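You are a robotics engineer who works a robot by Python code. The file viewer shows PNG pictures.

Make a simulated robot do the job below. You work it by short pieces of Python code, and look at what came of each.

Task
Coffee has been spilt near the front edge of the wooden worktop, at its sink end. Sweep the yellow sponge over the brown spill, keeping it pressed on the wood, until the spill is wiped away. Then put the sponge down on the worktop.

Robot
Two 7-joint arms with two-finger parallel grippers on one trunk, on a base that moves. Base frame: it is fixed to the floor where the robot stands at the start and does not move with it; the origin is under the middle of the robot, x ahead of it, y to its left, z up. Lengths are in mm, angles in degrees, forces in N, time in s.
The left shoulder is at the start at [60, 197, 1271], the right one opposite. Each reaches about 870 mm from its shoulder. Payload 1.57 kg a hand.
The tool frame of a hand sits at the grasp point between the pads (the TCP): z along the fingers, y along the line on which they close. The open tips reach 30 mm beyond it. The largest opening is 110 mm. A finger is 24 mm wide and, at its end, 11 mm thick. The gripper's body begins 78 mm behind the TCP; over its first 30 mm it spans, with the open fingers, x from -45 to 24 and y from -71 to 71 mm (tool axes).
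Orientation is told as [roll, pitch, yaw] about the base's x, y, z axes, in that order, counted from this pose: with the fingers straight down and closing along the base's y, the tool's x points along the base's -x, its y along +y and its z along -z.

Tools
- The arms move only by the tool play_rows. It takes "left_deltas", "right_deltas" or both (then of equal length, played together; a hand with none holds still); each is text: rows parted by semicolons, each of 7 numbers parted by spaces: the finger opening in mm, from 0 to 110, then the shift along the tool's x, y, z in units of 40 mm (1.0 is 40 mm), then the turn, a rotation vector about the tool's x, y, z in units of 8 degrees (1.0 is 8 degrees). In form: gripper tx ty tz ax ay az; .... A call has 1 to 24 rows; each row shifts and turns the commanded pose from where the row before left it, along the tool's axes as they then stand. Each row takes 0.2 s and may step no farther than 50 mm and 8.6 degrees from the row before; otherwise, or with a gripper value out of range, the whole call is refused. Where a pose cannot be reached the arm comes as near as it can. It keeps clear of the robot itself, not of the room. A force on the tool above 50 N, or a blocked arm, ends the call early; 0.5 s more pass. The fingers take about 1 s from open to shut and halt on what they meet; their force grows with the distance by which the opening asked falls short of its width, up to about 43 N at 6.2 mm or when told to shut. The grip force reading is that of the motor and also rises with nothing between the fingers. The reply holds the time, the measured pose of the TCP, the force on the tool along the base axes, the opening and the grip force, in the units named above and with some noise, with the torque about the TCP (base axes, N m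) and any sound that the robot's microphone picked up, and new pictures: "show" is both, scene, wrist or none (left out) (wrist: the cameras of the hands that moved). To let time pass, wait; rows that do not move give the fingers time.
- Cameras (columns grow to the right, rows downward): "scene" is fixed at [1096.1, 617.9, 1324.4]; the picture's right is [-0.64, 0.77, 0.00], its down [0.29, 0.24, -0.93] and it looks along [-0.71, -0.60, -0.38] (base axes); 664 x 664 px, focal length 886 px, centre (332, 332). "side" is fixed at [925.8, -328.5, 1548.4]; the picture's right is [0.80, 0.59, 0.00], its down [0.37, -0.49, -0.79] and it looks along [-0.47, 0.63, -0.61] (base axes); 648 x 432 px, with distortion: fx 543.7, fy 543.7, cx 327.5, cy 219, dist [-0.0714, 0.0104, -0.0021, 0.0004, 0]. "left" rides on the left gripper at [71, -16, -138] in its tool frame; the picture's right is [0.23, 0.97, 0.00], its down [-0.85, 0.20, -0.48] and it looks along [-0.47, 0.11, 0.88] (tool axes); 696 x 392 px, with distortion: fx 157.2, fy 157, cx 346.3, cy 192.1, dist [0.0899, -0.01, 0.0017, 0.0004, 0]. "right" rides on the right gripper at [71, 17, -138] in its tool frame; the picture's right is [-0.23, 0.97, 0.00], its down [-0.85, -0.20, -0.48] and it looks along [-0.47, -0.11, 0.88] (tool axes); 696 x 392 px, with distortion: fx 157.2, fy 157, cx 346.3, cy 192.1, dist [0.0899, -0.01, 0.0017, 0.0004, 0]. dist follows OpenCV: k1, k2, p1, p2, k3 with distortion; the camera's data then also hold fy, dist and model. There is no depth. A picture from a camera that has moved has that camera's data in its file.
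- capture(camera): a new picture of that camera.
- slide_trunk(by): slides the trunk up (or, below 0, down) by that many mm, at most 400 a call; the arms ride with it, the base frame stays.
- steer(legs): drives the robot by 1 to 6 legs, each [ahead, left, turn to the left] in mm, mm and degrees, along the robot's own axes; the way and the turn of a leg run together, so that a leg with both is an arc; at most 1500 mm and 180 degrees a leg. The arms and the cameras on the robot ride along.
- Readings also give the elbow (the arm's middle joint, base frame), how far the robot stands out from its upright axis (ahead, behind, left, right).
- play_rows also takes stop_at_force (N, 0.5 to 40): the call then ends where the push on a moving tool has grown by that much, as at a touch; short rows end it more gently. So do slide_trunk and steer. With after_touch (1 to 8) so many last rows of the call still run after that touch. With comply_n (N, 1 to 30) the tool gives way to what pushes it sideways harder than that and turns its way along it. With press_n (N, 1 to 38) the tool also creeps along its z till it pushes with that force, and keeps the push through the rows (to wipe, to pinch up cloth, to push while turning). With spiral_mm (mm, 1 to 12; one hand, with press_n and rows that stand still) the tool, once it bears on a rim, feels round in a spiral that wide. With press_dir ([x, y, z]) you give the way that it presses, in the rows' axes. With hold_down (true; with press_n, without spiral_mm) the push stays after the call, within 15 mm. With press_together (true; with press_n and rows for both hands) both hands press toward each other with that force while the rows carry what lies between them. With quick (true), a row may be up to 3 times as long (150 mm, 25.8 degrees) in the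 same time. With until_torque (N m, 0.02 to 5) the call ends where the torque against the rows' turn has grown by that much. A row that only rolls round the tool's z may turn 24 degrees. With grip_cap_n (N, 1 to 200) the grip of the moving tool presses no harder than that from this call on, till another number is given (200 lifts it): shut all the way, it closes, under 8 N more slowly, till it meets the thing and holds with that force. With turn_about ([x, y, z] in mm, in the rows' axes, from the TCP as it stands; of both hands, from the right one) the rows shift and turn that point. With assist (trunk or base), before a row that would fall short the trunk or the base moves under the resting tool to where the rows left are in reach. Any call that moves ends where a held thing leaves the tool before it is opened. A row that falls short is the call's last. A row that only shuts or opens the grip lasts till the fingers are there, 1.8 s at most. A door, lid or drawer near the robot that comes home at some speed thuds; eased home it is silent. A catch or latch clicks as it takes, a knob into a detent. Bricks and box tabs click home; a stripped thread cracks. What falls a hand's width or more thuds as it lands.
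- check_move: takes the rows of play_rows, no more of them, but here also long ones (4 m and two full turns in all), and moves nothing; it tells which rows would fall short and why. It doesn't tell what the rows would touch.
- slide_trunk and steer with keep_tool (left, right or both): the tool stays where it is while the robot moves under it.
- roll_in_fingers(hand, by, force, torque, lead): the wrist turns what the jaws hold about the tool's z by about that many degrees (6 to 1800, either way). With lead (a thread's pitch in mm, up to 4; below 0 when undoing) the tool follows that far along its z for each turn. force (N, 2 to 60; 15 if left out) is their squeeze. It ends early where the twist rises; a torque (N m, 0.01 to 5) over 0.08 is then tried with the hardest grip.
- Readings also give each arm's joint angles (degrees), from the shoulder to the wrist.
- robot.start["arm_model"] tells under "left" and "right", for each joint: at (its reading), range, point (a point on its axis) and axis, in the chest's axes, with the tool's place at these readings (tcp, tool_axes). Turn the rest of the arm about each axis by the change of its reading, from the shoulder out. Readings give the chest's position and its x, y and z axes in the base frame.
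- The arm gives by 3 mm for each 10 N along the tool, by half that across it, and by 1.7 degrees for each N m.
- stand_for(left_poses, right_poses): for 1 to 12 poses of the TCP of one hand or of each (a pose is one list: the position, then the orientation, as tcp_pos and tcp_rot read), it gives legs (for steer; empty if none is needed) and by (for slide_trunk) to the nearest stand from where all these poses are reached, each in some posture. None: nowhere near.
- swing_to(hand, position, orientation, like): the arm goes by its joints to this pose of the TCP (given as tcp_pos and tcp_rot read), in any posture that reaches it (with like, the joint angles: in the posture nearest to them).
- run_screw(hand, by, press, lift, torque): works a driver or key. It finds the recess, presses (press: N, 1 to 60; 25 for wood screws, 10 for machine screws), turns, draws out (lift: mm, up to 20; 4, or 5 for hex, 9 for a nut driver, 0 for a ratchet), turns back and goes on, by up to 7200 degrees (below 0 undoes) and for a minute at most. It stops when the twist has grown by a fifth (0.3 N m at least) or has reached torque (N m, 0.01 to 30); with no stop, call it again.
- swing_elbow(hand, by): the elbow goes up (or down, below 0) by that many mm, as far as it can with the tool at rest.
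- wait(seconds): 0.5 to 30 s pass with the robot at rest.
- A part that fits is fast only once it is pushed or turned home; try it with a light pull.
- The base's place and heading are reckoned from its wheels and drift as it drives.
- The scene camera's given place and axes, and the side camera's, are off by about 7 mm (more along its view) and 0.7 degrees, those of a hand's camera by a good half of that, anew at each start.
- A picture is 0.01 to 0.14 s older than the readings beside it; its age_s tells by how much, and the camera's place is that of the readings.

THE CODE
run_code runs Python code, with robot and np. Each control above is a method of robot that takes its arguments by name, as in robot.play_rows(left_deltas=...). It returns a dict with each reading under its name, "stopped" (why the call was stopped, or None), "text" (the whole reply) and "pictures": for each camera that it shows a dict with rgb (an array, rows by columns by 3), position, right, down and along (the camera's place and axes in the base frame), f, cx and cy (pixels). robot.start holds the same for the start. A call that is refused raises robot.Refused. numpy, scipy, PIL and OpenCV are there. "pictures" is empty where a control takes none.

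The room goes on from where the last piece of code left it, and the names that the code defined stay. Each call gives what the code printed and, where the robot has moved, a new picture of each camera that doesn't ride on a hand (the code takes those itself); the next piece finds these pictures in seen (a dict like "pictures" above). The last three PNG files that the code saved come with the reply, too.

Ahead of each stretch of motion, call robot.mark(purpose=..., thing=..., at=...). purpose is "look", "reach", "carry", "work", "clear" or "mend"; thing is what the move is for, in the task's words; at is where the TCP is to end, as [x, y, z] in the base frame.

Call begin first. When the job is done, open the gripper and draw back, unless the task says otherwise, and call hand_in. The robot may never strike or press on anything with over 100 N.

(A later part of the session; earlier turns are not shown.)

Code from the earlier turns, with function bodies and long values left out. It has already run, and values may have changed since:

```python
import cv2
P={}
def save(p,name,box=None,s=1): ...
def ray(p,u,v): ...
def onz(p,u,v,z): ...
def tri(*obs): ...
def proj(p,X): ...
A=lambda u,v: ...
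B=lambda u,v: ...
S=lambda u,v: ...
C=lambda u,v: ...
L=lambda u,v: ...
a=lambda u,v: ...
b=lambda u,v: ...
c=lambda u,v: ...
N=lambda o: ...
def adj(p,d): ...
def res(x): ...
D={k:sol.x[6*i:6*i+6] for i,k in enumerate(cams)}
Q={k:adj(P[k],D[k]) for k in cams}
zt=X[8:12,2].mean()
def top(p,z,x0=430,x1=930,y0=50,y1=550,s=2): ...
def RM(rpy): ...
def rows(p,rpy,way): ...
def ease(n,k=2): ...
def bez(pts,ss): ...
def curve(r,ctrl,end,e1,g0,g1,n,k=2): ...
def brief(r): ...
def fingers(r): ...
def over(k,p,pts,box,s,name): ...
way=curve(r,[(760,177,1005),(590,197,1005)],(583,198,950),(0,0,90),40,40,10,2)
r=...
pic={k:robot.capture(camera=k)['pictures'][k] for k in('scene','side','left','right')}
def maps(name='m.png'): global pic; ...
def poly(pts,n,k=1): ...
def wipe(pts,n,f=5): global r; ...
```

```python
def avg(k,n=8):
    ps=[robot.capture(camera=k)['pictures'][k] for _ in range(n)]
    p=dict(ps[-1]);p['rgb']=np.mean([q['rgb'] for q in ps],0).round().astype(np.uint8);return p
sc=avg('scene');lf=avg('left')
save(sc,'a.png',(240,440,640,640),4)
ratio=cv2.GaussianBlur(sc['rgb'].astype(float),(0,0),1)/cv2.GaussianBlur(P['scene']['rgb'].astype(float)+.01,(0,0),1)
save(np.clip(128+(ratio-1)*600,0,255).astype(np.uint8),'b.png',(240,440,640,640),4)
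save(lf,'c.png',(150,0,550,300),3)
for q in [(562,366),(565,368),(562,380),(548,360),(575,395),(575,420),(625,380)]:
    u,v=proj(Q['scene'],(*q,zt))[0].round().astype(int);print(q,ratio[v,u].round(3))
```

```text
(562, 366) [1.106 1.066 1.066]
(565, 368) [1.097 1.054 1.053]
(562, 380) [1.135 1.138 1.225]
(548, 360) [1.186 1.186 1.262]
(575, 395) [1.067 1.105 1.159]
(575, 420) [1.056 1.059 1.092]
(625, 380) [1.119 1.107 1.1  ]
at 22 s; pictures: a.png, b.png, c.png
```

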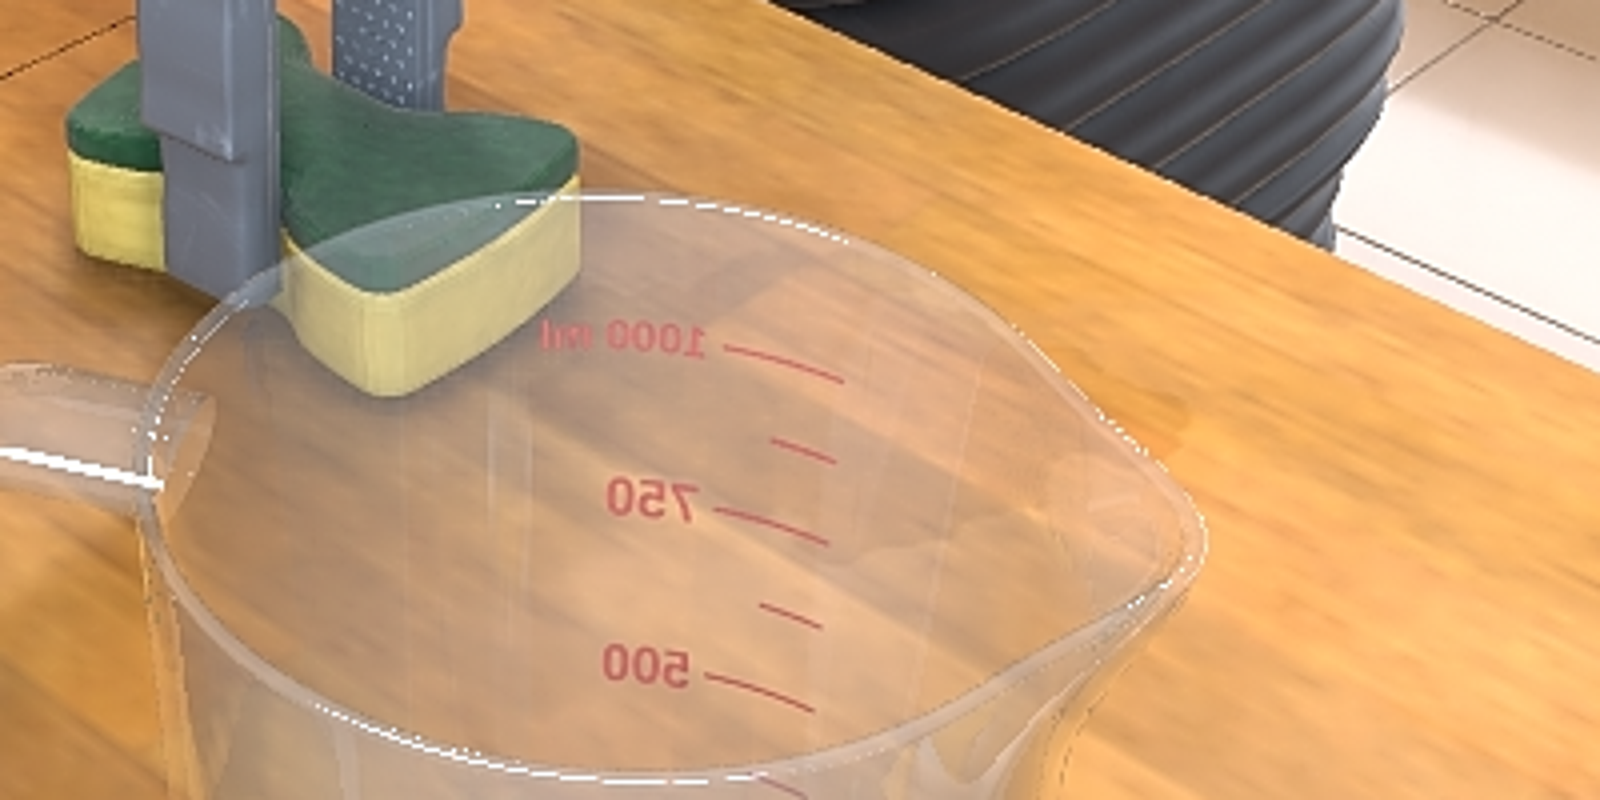

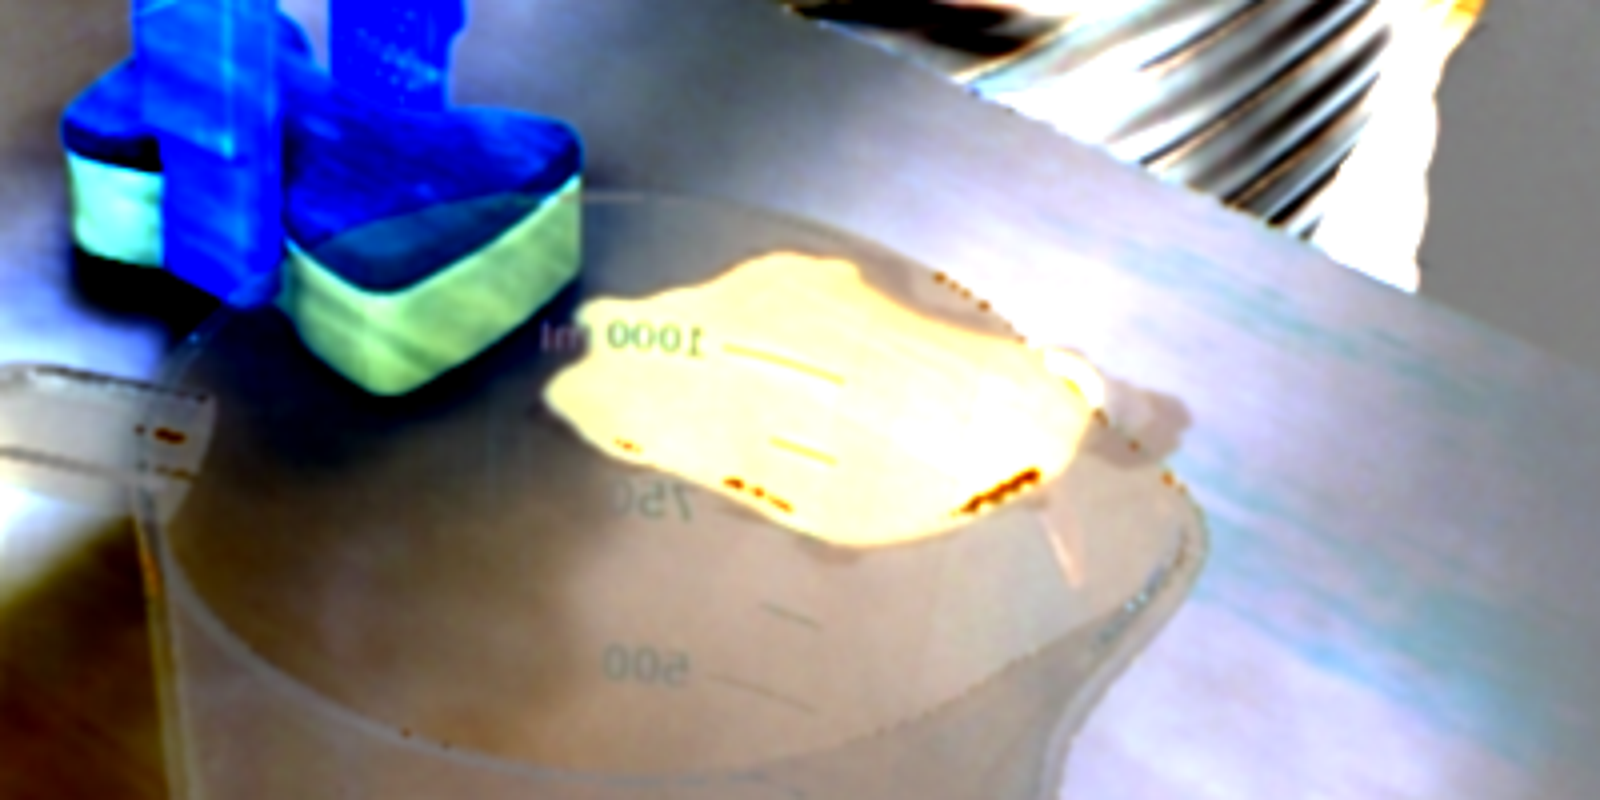

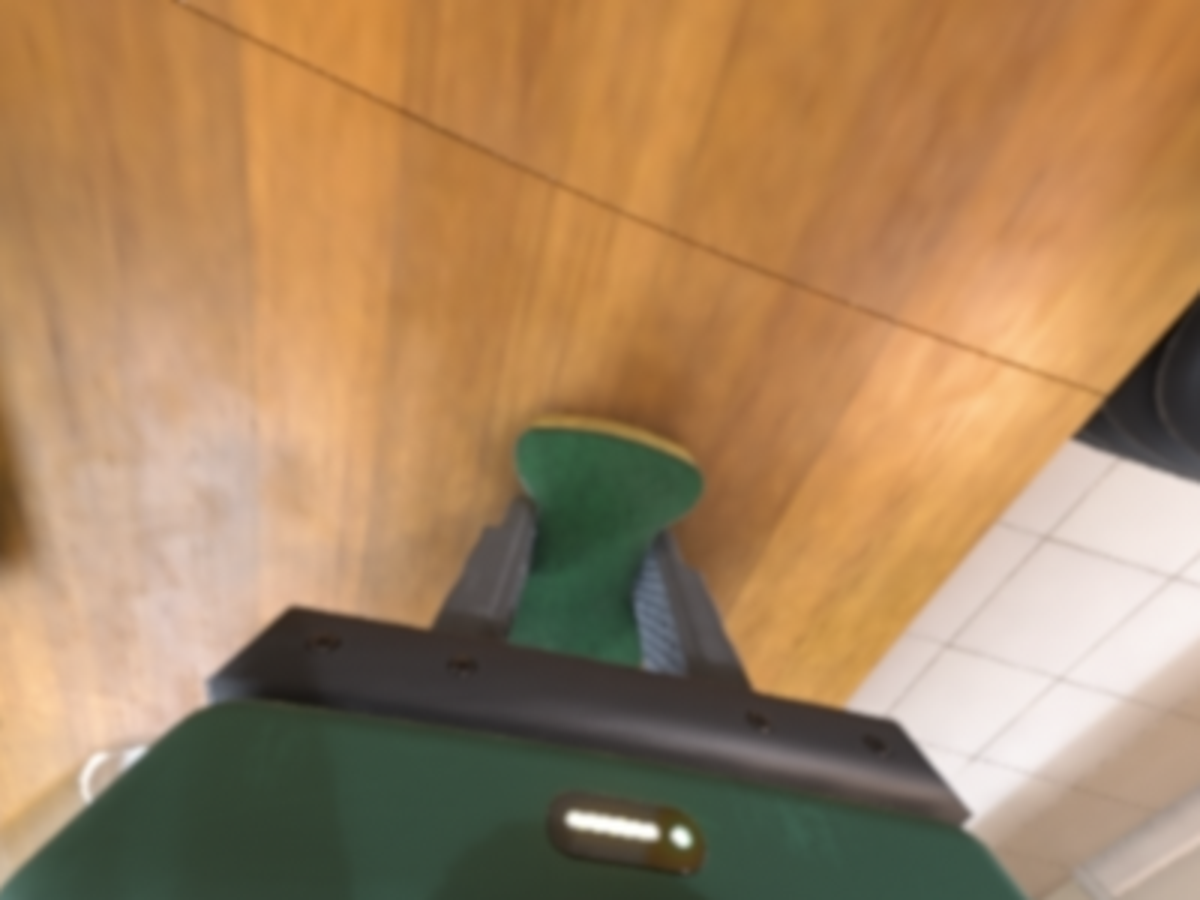

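```python
robot.mark(purpose='carry',thing='yellow sponge',at=[768,176,949])
way=curve(r,[(632,202,995),(763,177,998)],(768,176,949),(0,0,93),40,40,9,2)
r=robot.play_rows(left_deltas=rows(r['left_tcp_pos'],r['left_tcp_rot'],way))
brief(r)
maps('a.png');save(avg('side'),'b.png',(300,170,560,400),5);save(avg('right'),'c.png',(400,40,696,280),4)
```

```text
{'stopped': None, 'clock': 24.5, 'left_tcp_pos': [768.0, 173.5, 948.2], 'left_tcp_rot': [0.1, 0.2, 93.1], 'left_wrist_force': [-1.0, 0.0, 2.2], 'left_ft_torque': [-0.03, -0.01, 0.01], 'left_finger_gap': 41.1, 'left_grip_force': 8.2, 'left_joint angles': [-2.5, 70.8, -13.5, 55.2, 15.7, 55.5, 87.0], 'left_elbow': [494.1, 157.1, 1338.7], "left joints allow a turn about the tool's z of": [290.0, -100.0]}
at 25 s; pictures: scene, side, a.png, b.png, c.png
```

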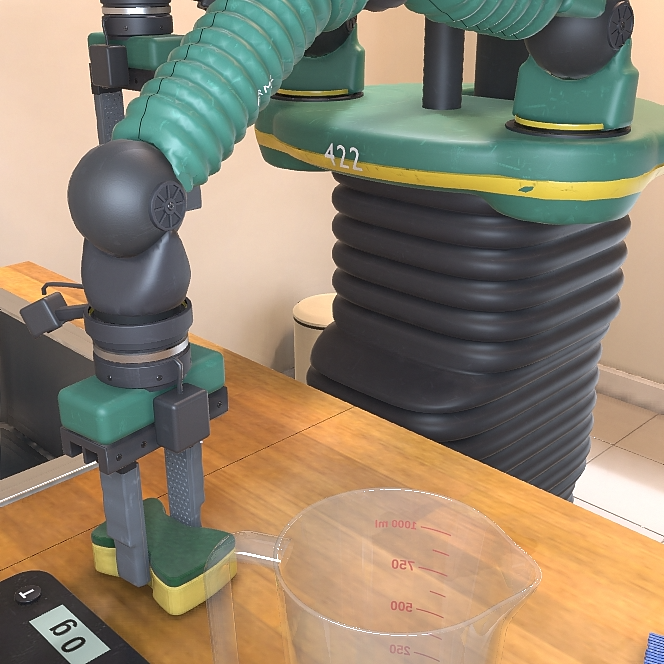

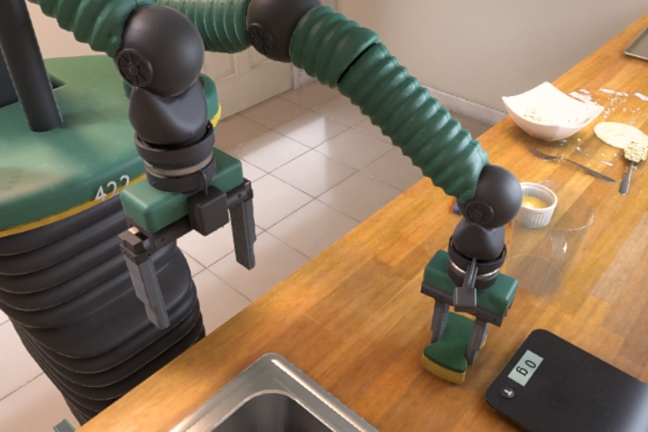

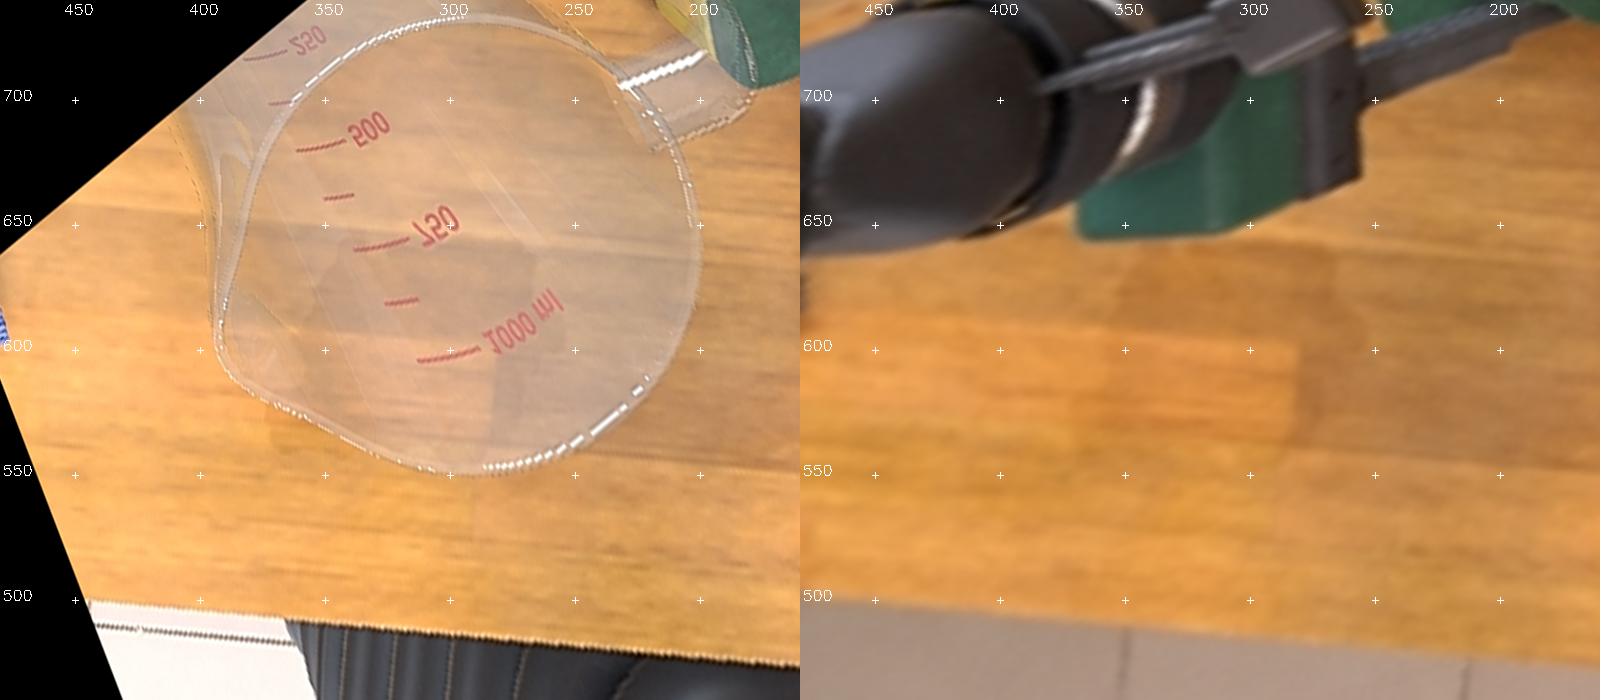

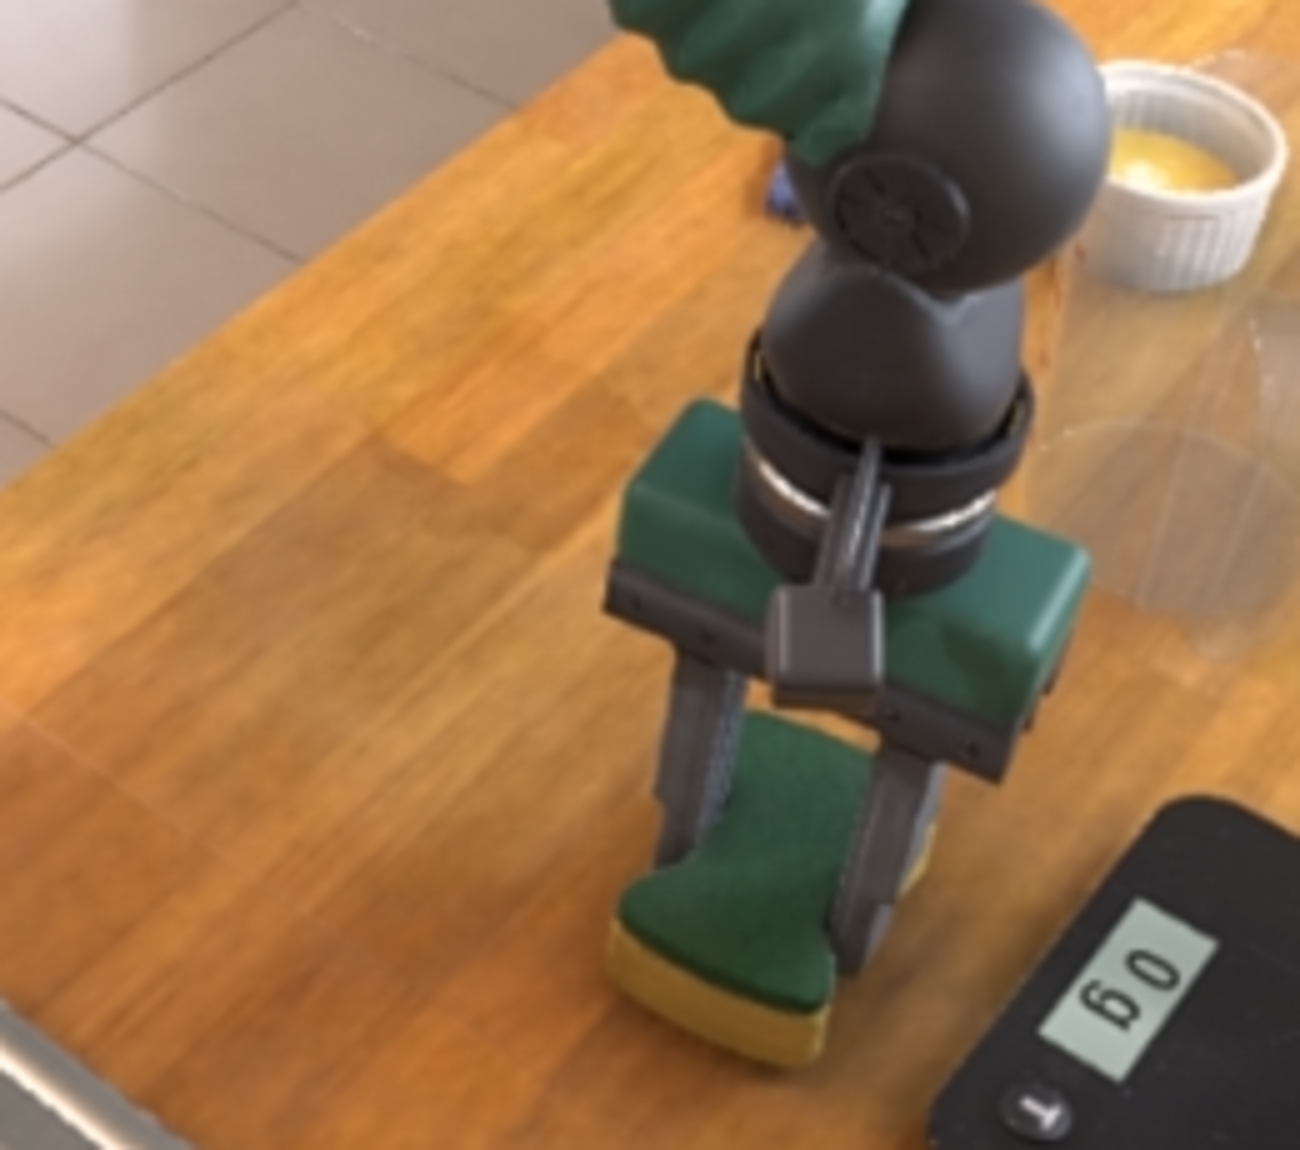

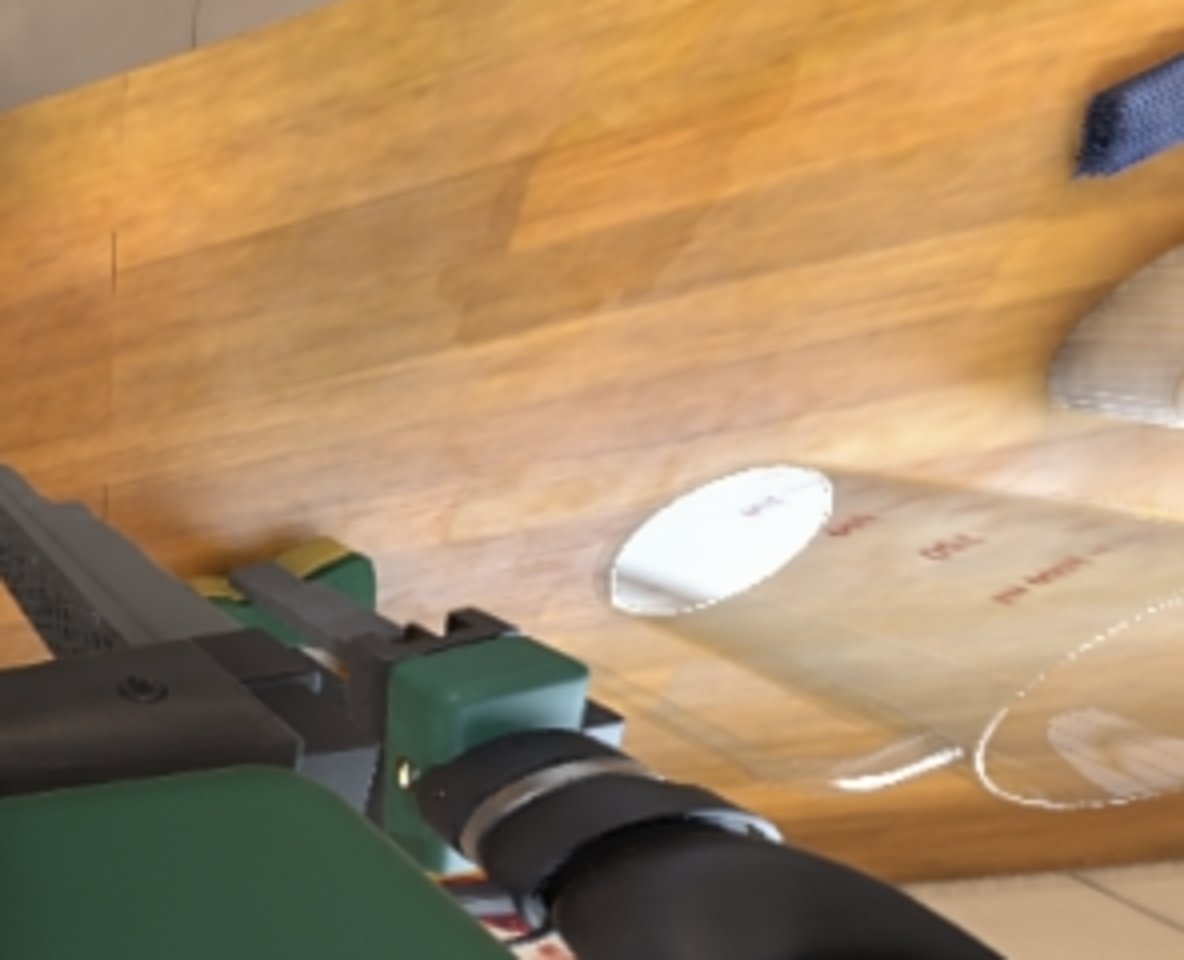

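```python
robot.mark(purpose='clear',thing='yellow sponge',at=[690,185,1110])
p=r['left_tcp_pos'];e=r['left_tcp_rot']
way=[(84,p,e)]+curve(r,[(768,173.5,1030),(755,176,1075)],(690,185,1110),(0,0,93),84,84,8,2)
r=robot.play_rows(left_deltas=rows(p,e,way))
print(r['text'])
maps('a.png');save(pic['side'],'b.png',(340,170,648,432),4)
```

```text
clock: 27.4
left_tcp_pos: [688.7, 184.9, 1109.1]
left_tcp_rot: [0.0, 0.0, 93.2]
left_wrist_force: [-0.4, 0.2, 0.1]
left_ft_torque: [0.01, 0.0, 0.02]
left_finger_gap: 84.3
left_grip_force: 0.0
left_joint angles: [-6.7, 39.1, -16.8, 84.9, 12.4, 57.6, 84.9]
left_elbow: [406.1, 150.9, 1489.8]
right_tcp_pos: [557.3, -72.2, 1143.2]
right_tcp_rot: [-0.1, 0.2, -4.9]
right_wrist_force: [-0.2, 0.4, -0.1]
right_ft_torque: [0.02, 0.0, 0.0]
right_finger_gap: 110.0
right_grip_force: 0.1
right_joint angles: [-23.7, 22.6, -0.4, 104.1, 0.1, 53.3, 23.2]
right_elbow: [295.7, -158.6, 1544.6]
left joints allow a turn about the tool's z of: [300.0, -100.0]
trunk travel left (down, up): [-766.0, 224.0]
robot x, y, heading: [112.5, -4.7, -4.7]
stands out: [619.0, 325.0, 286.0, 287.0]
chest position: [114.9, -3.9, 1270.8]
chest axes: [[0.9963, -0.0862, -0.0026], [0.0862, 0.9963, -0.0006], [0.0026, 0.0004, 1.0]]
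at 27 s; pictures: scene, side, a.png, b.png
```

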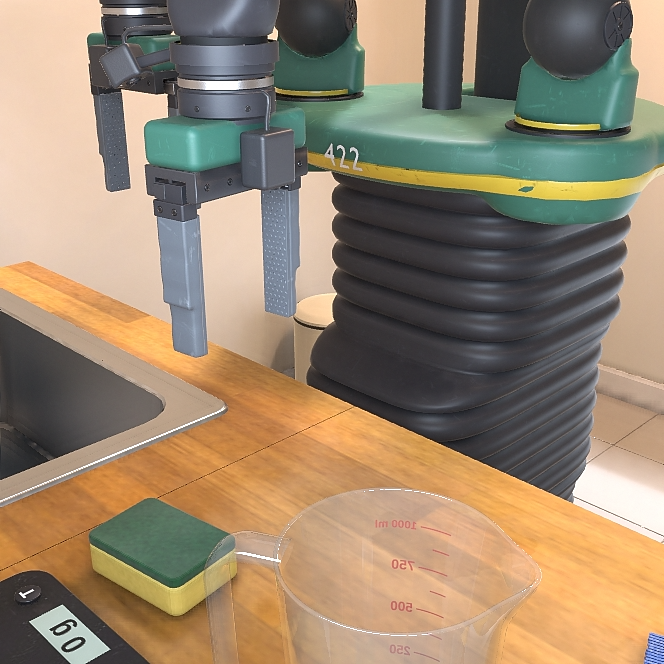

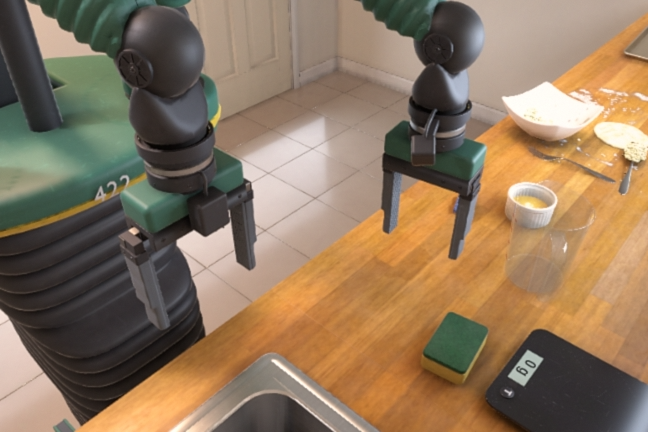

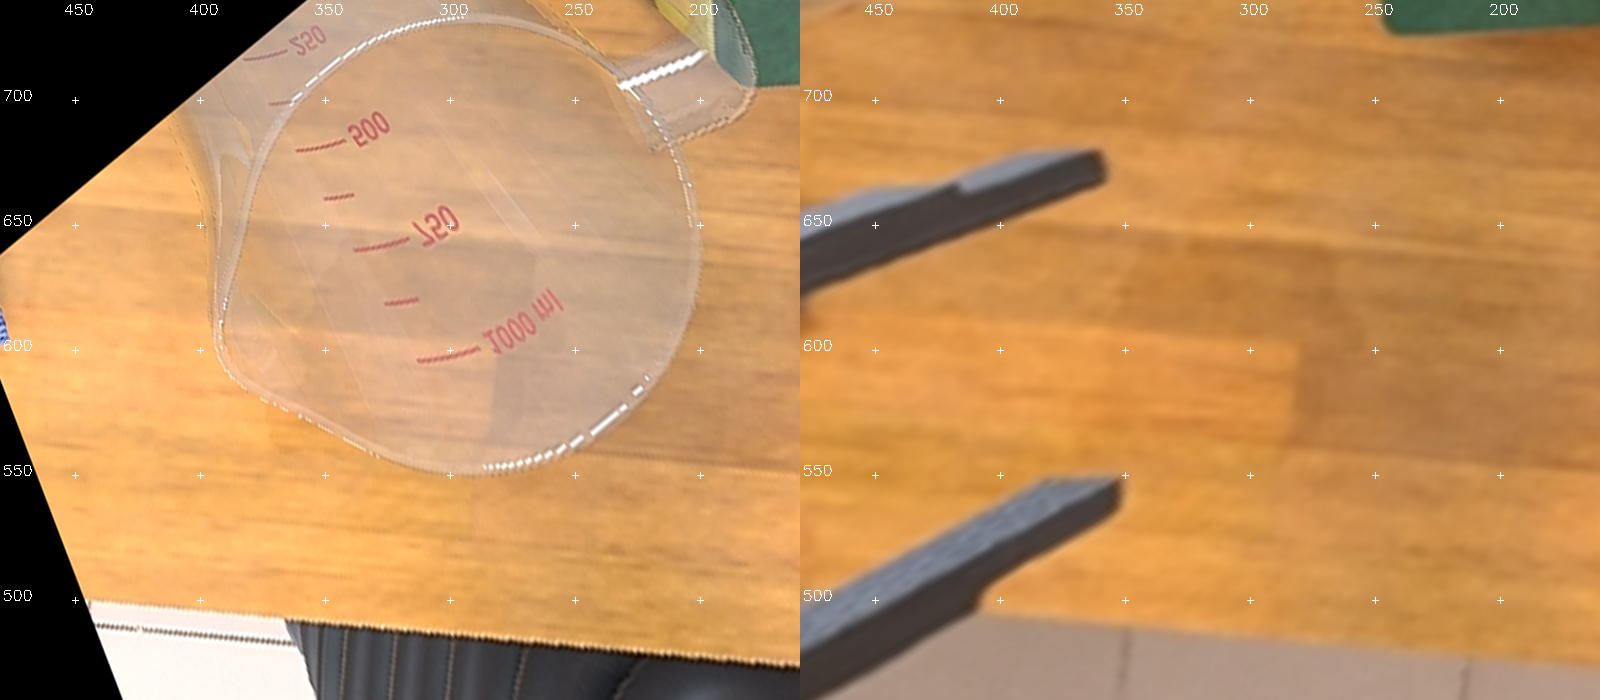

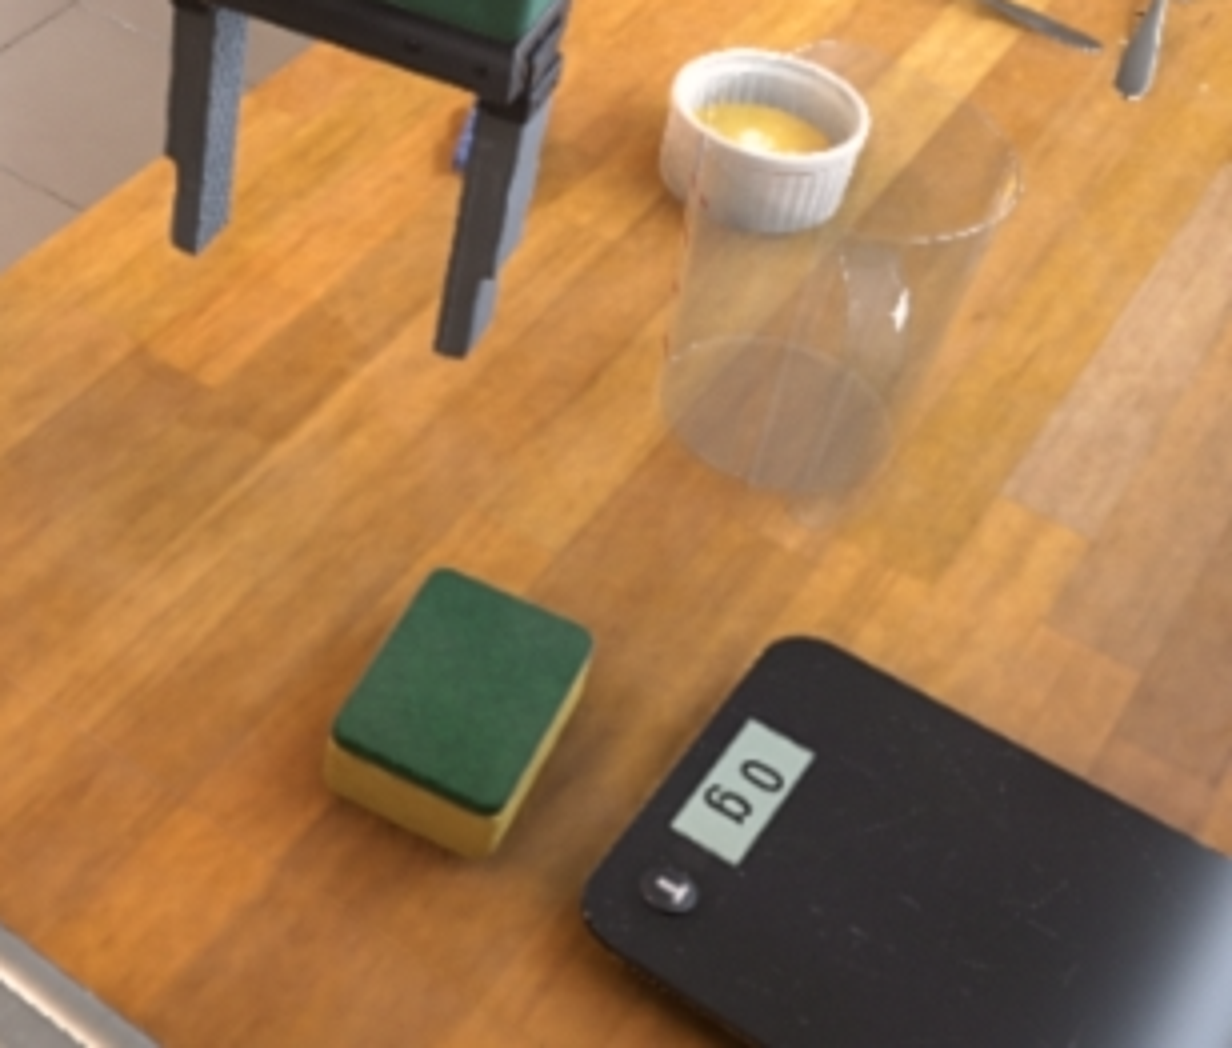

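Request:
hand_in()

```text
Handed in.
```

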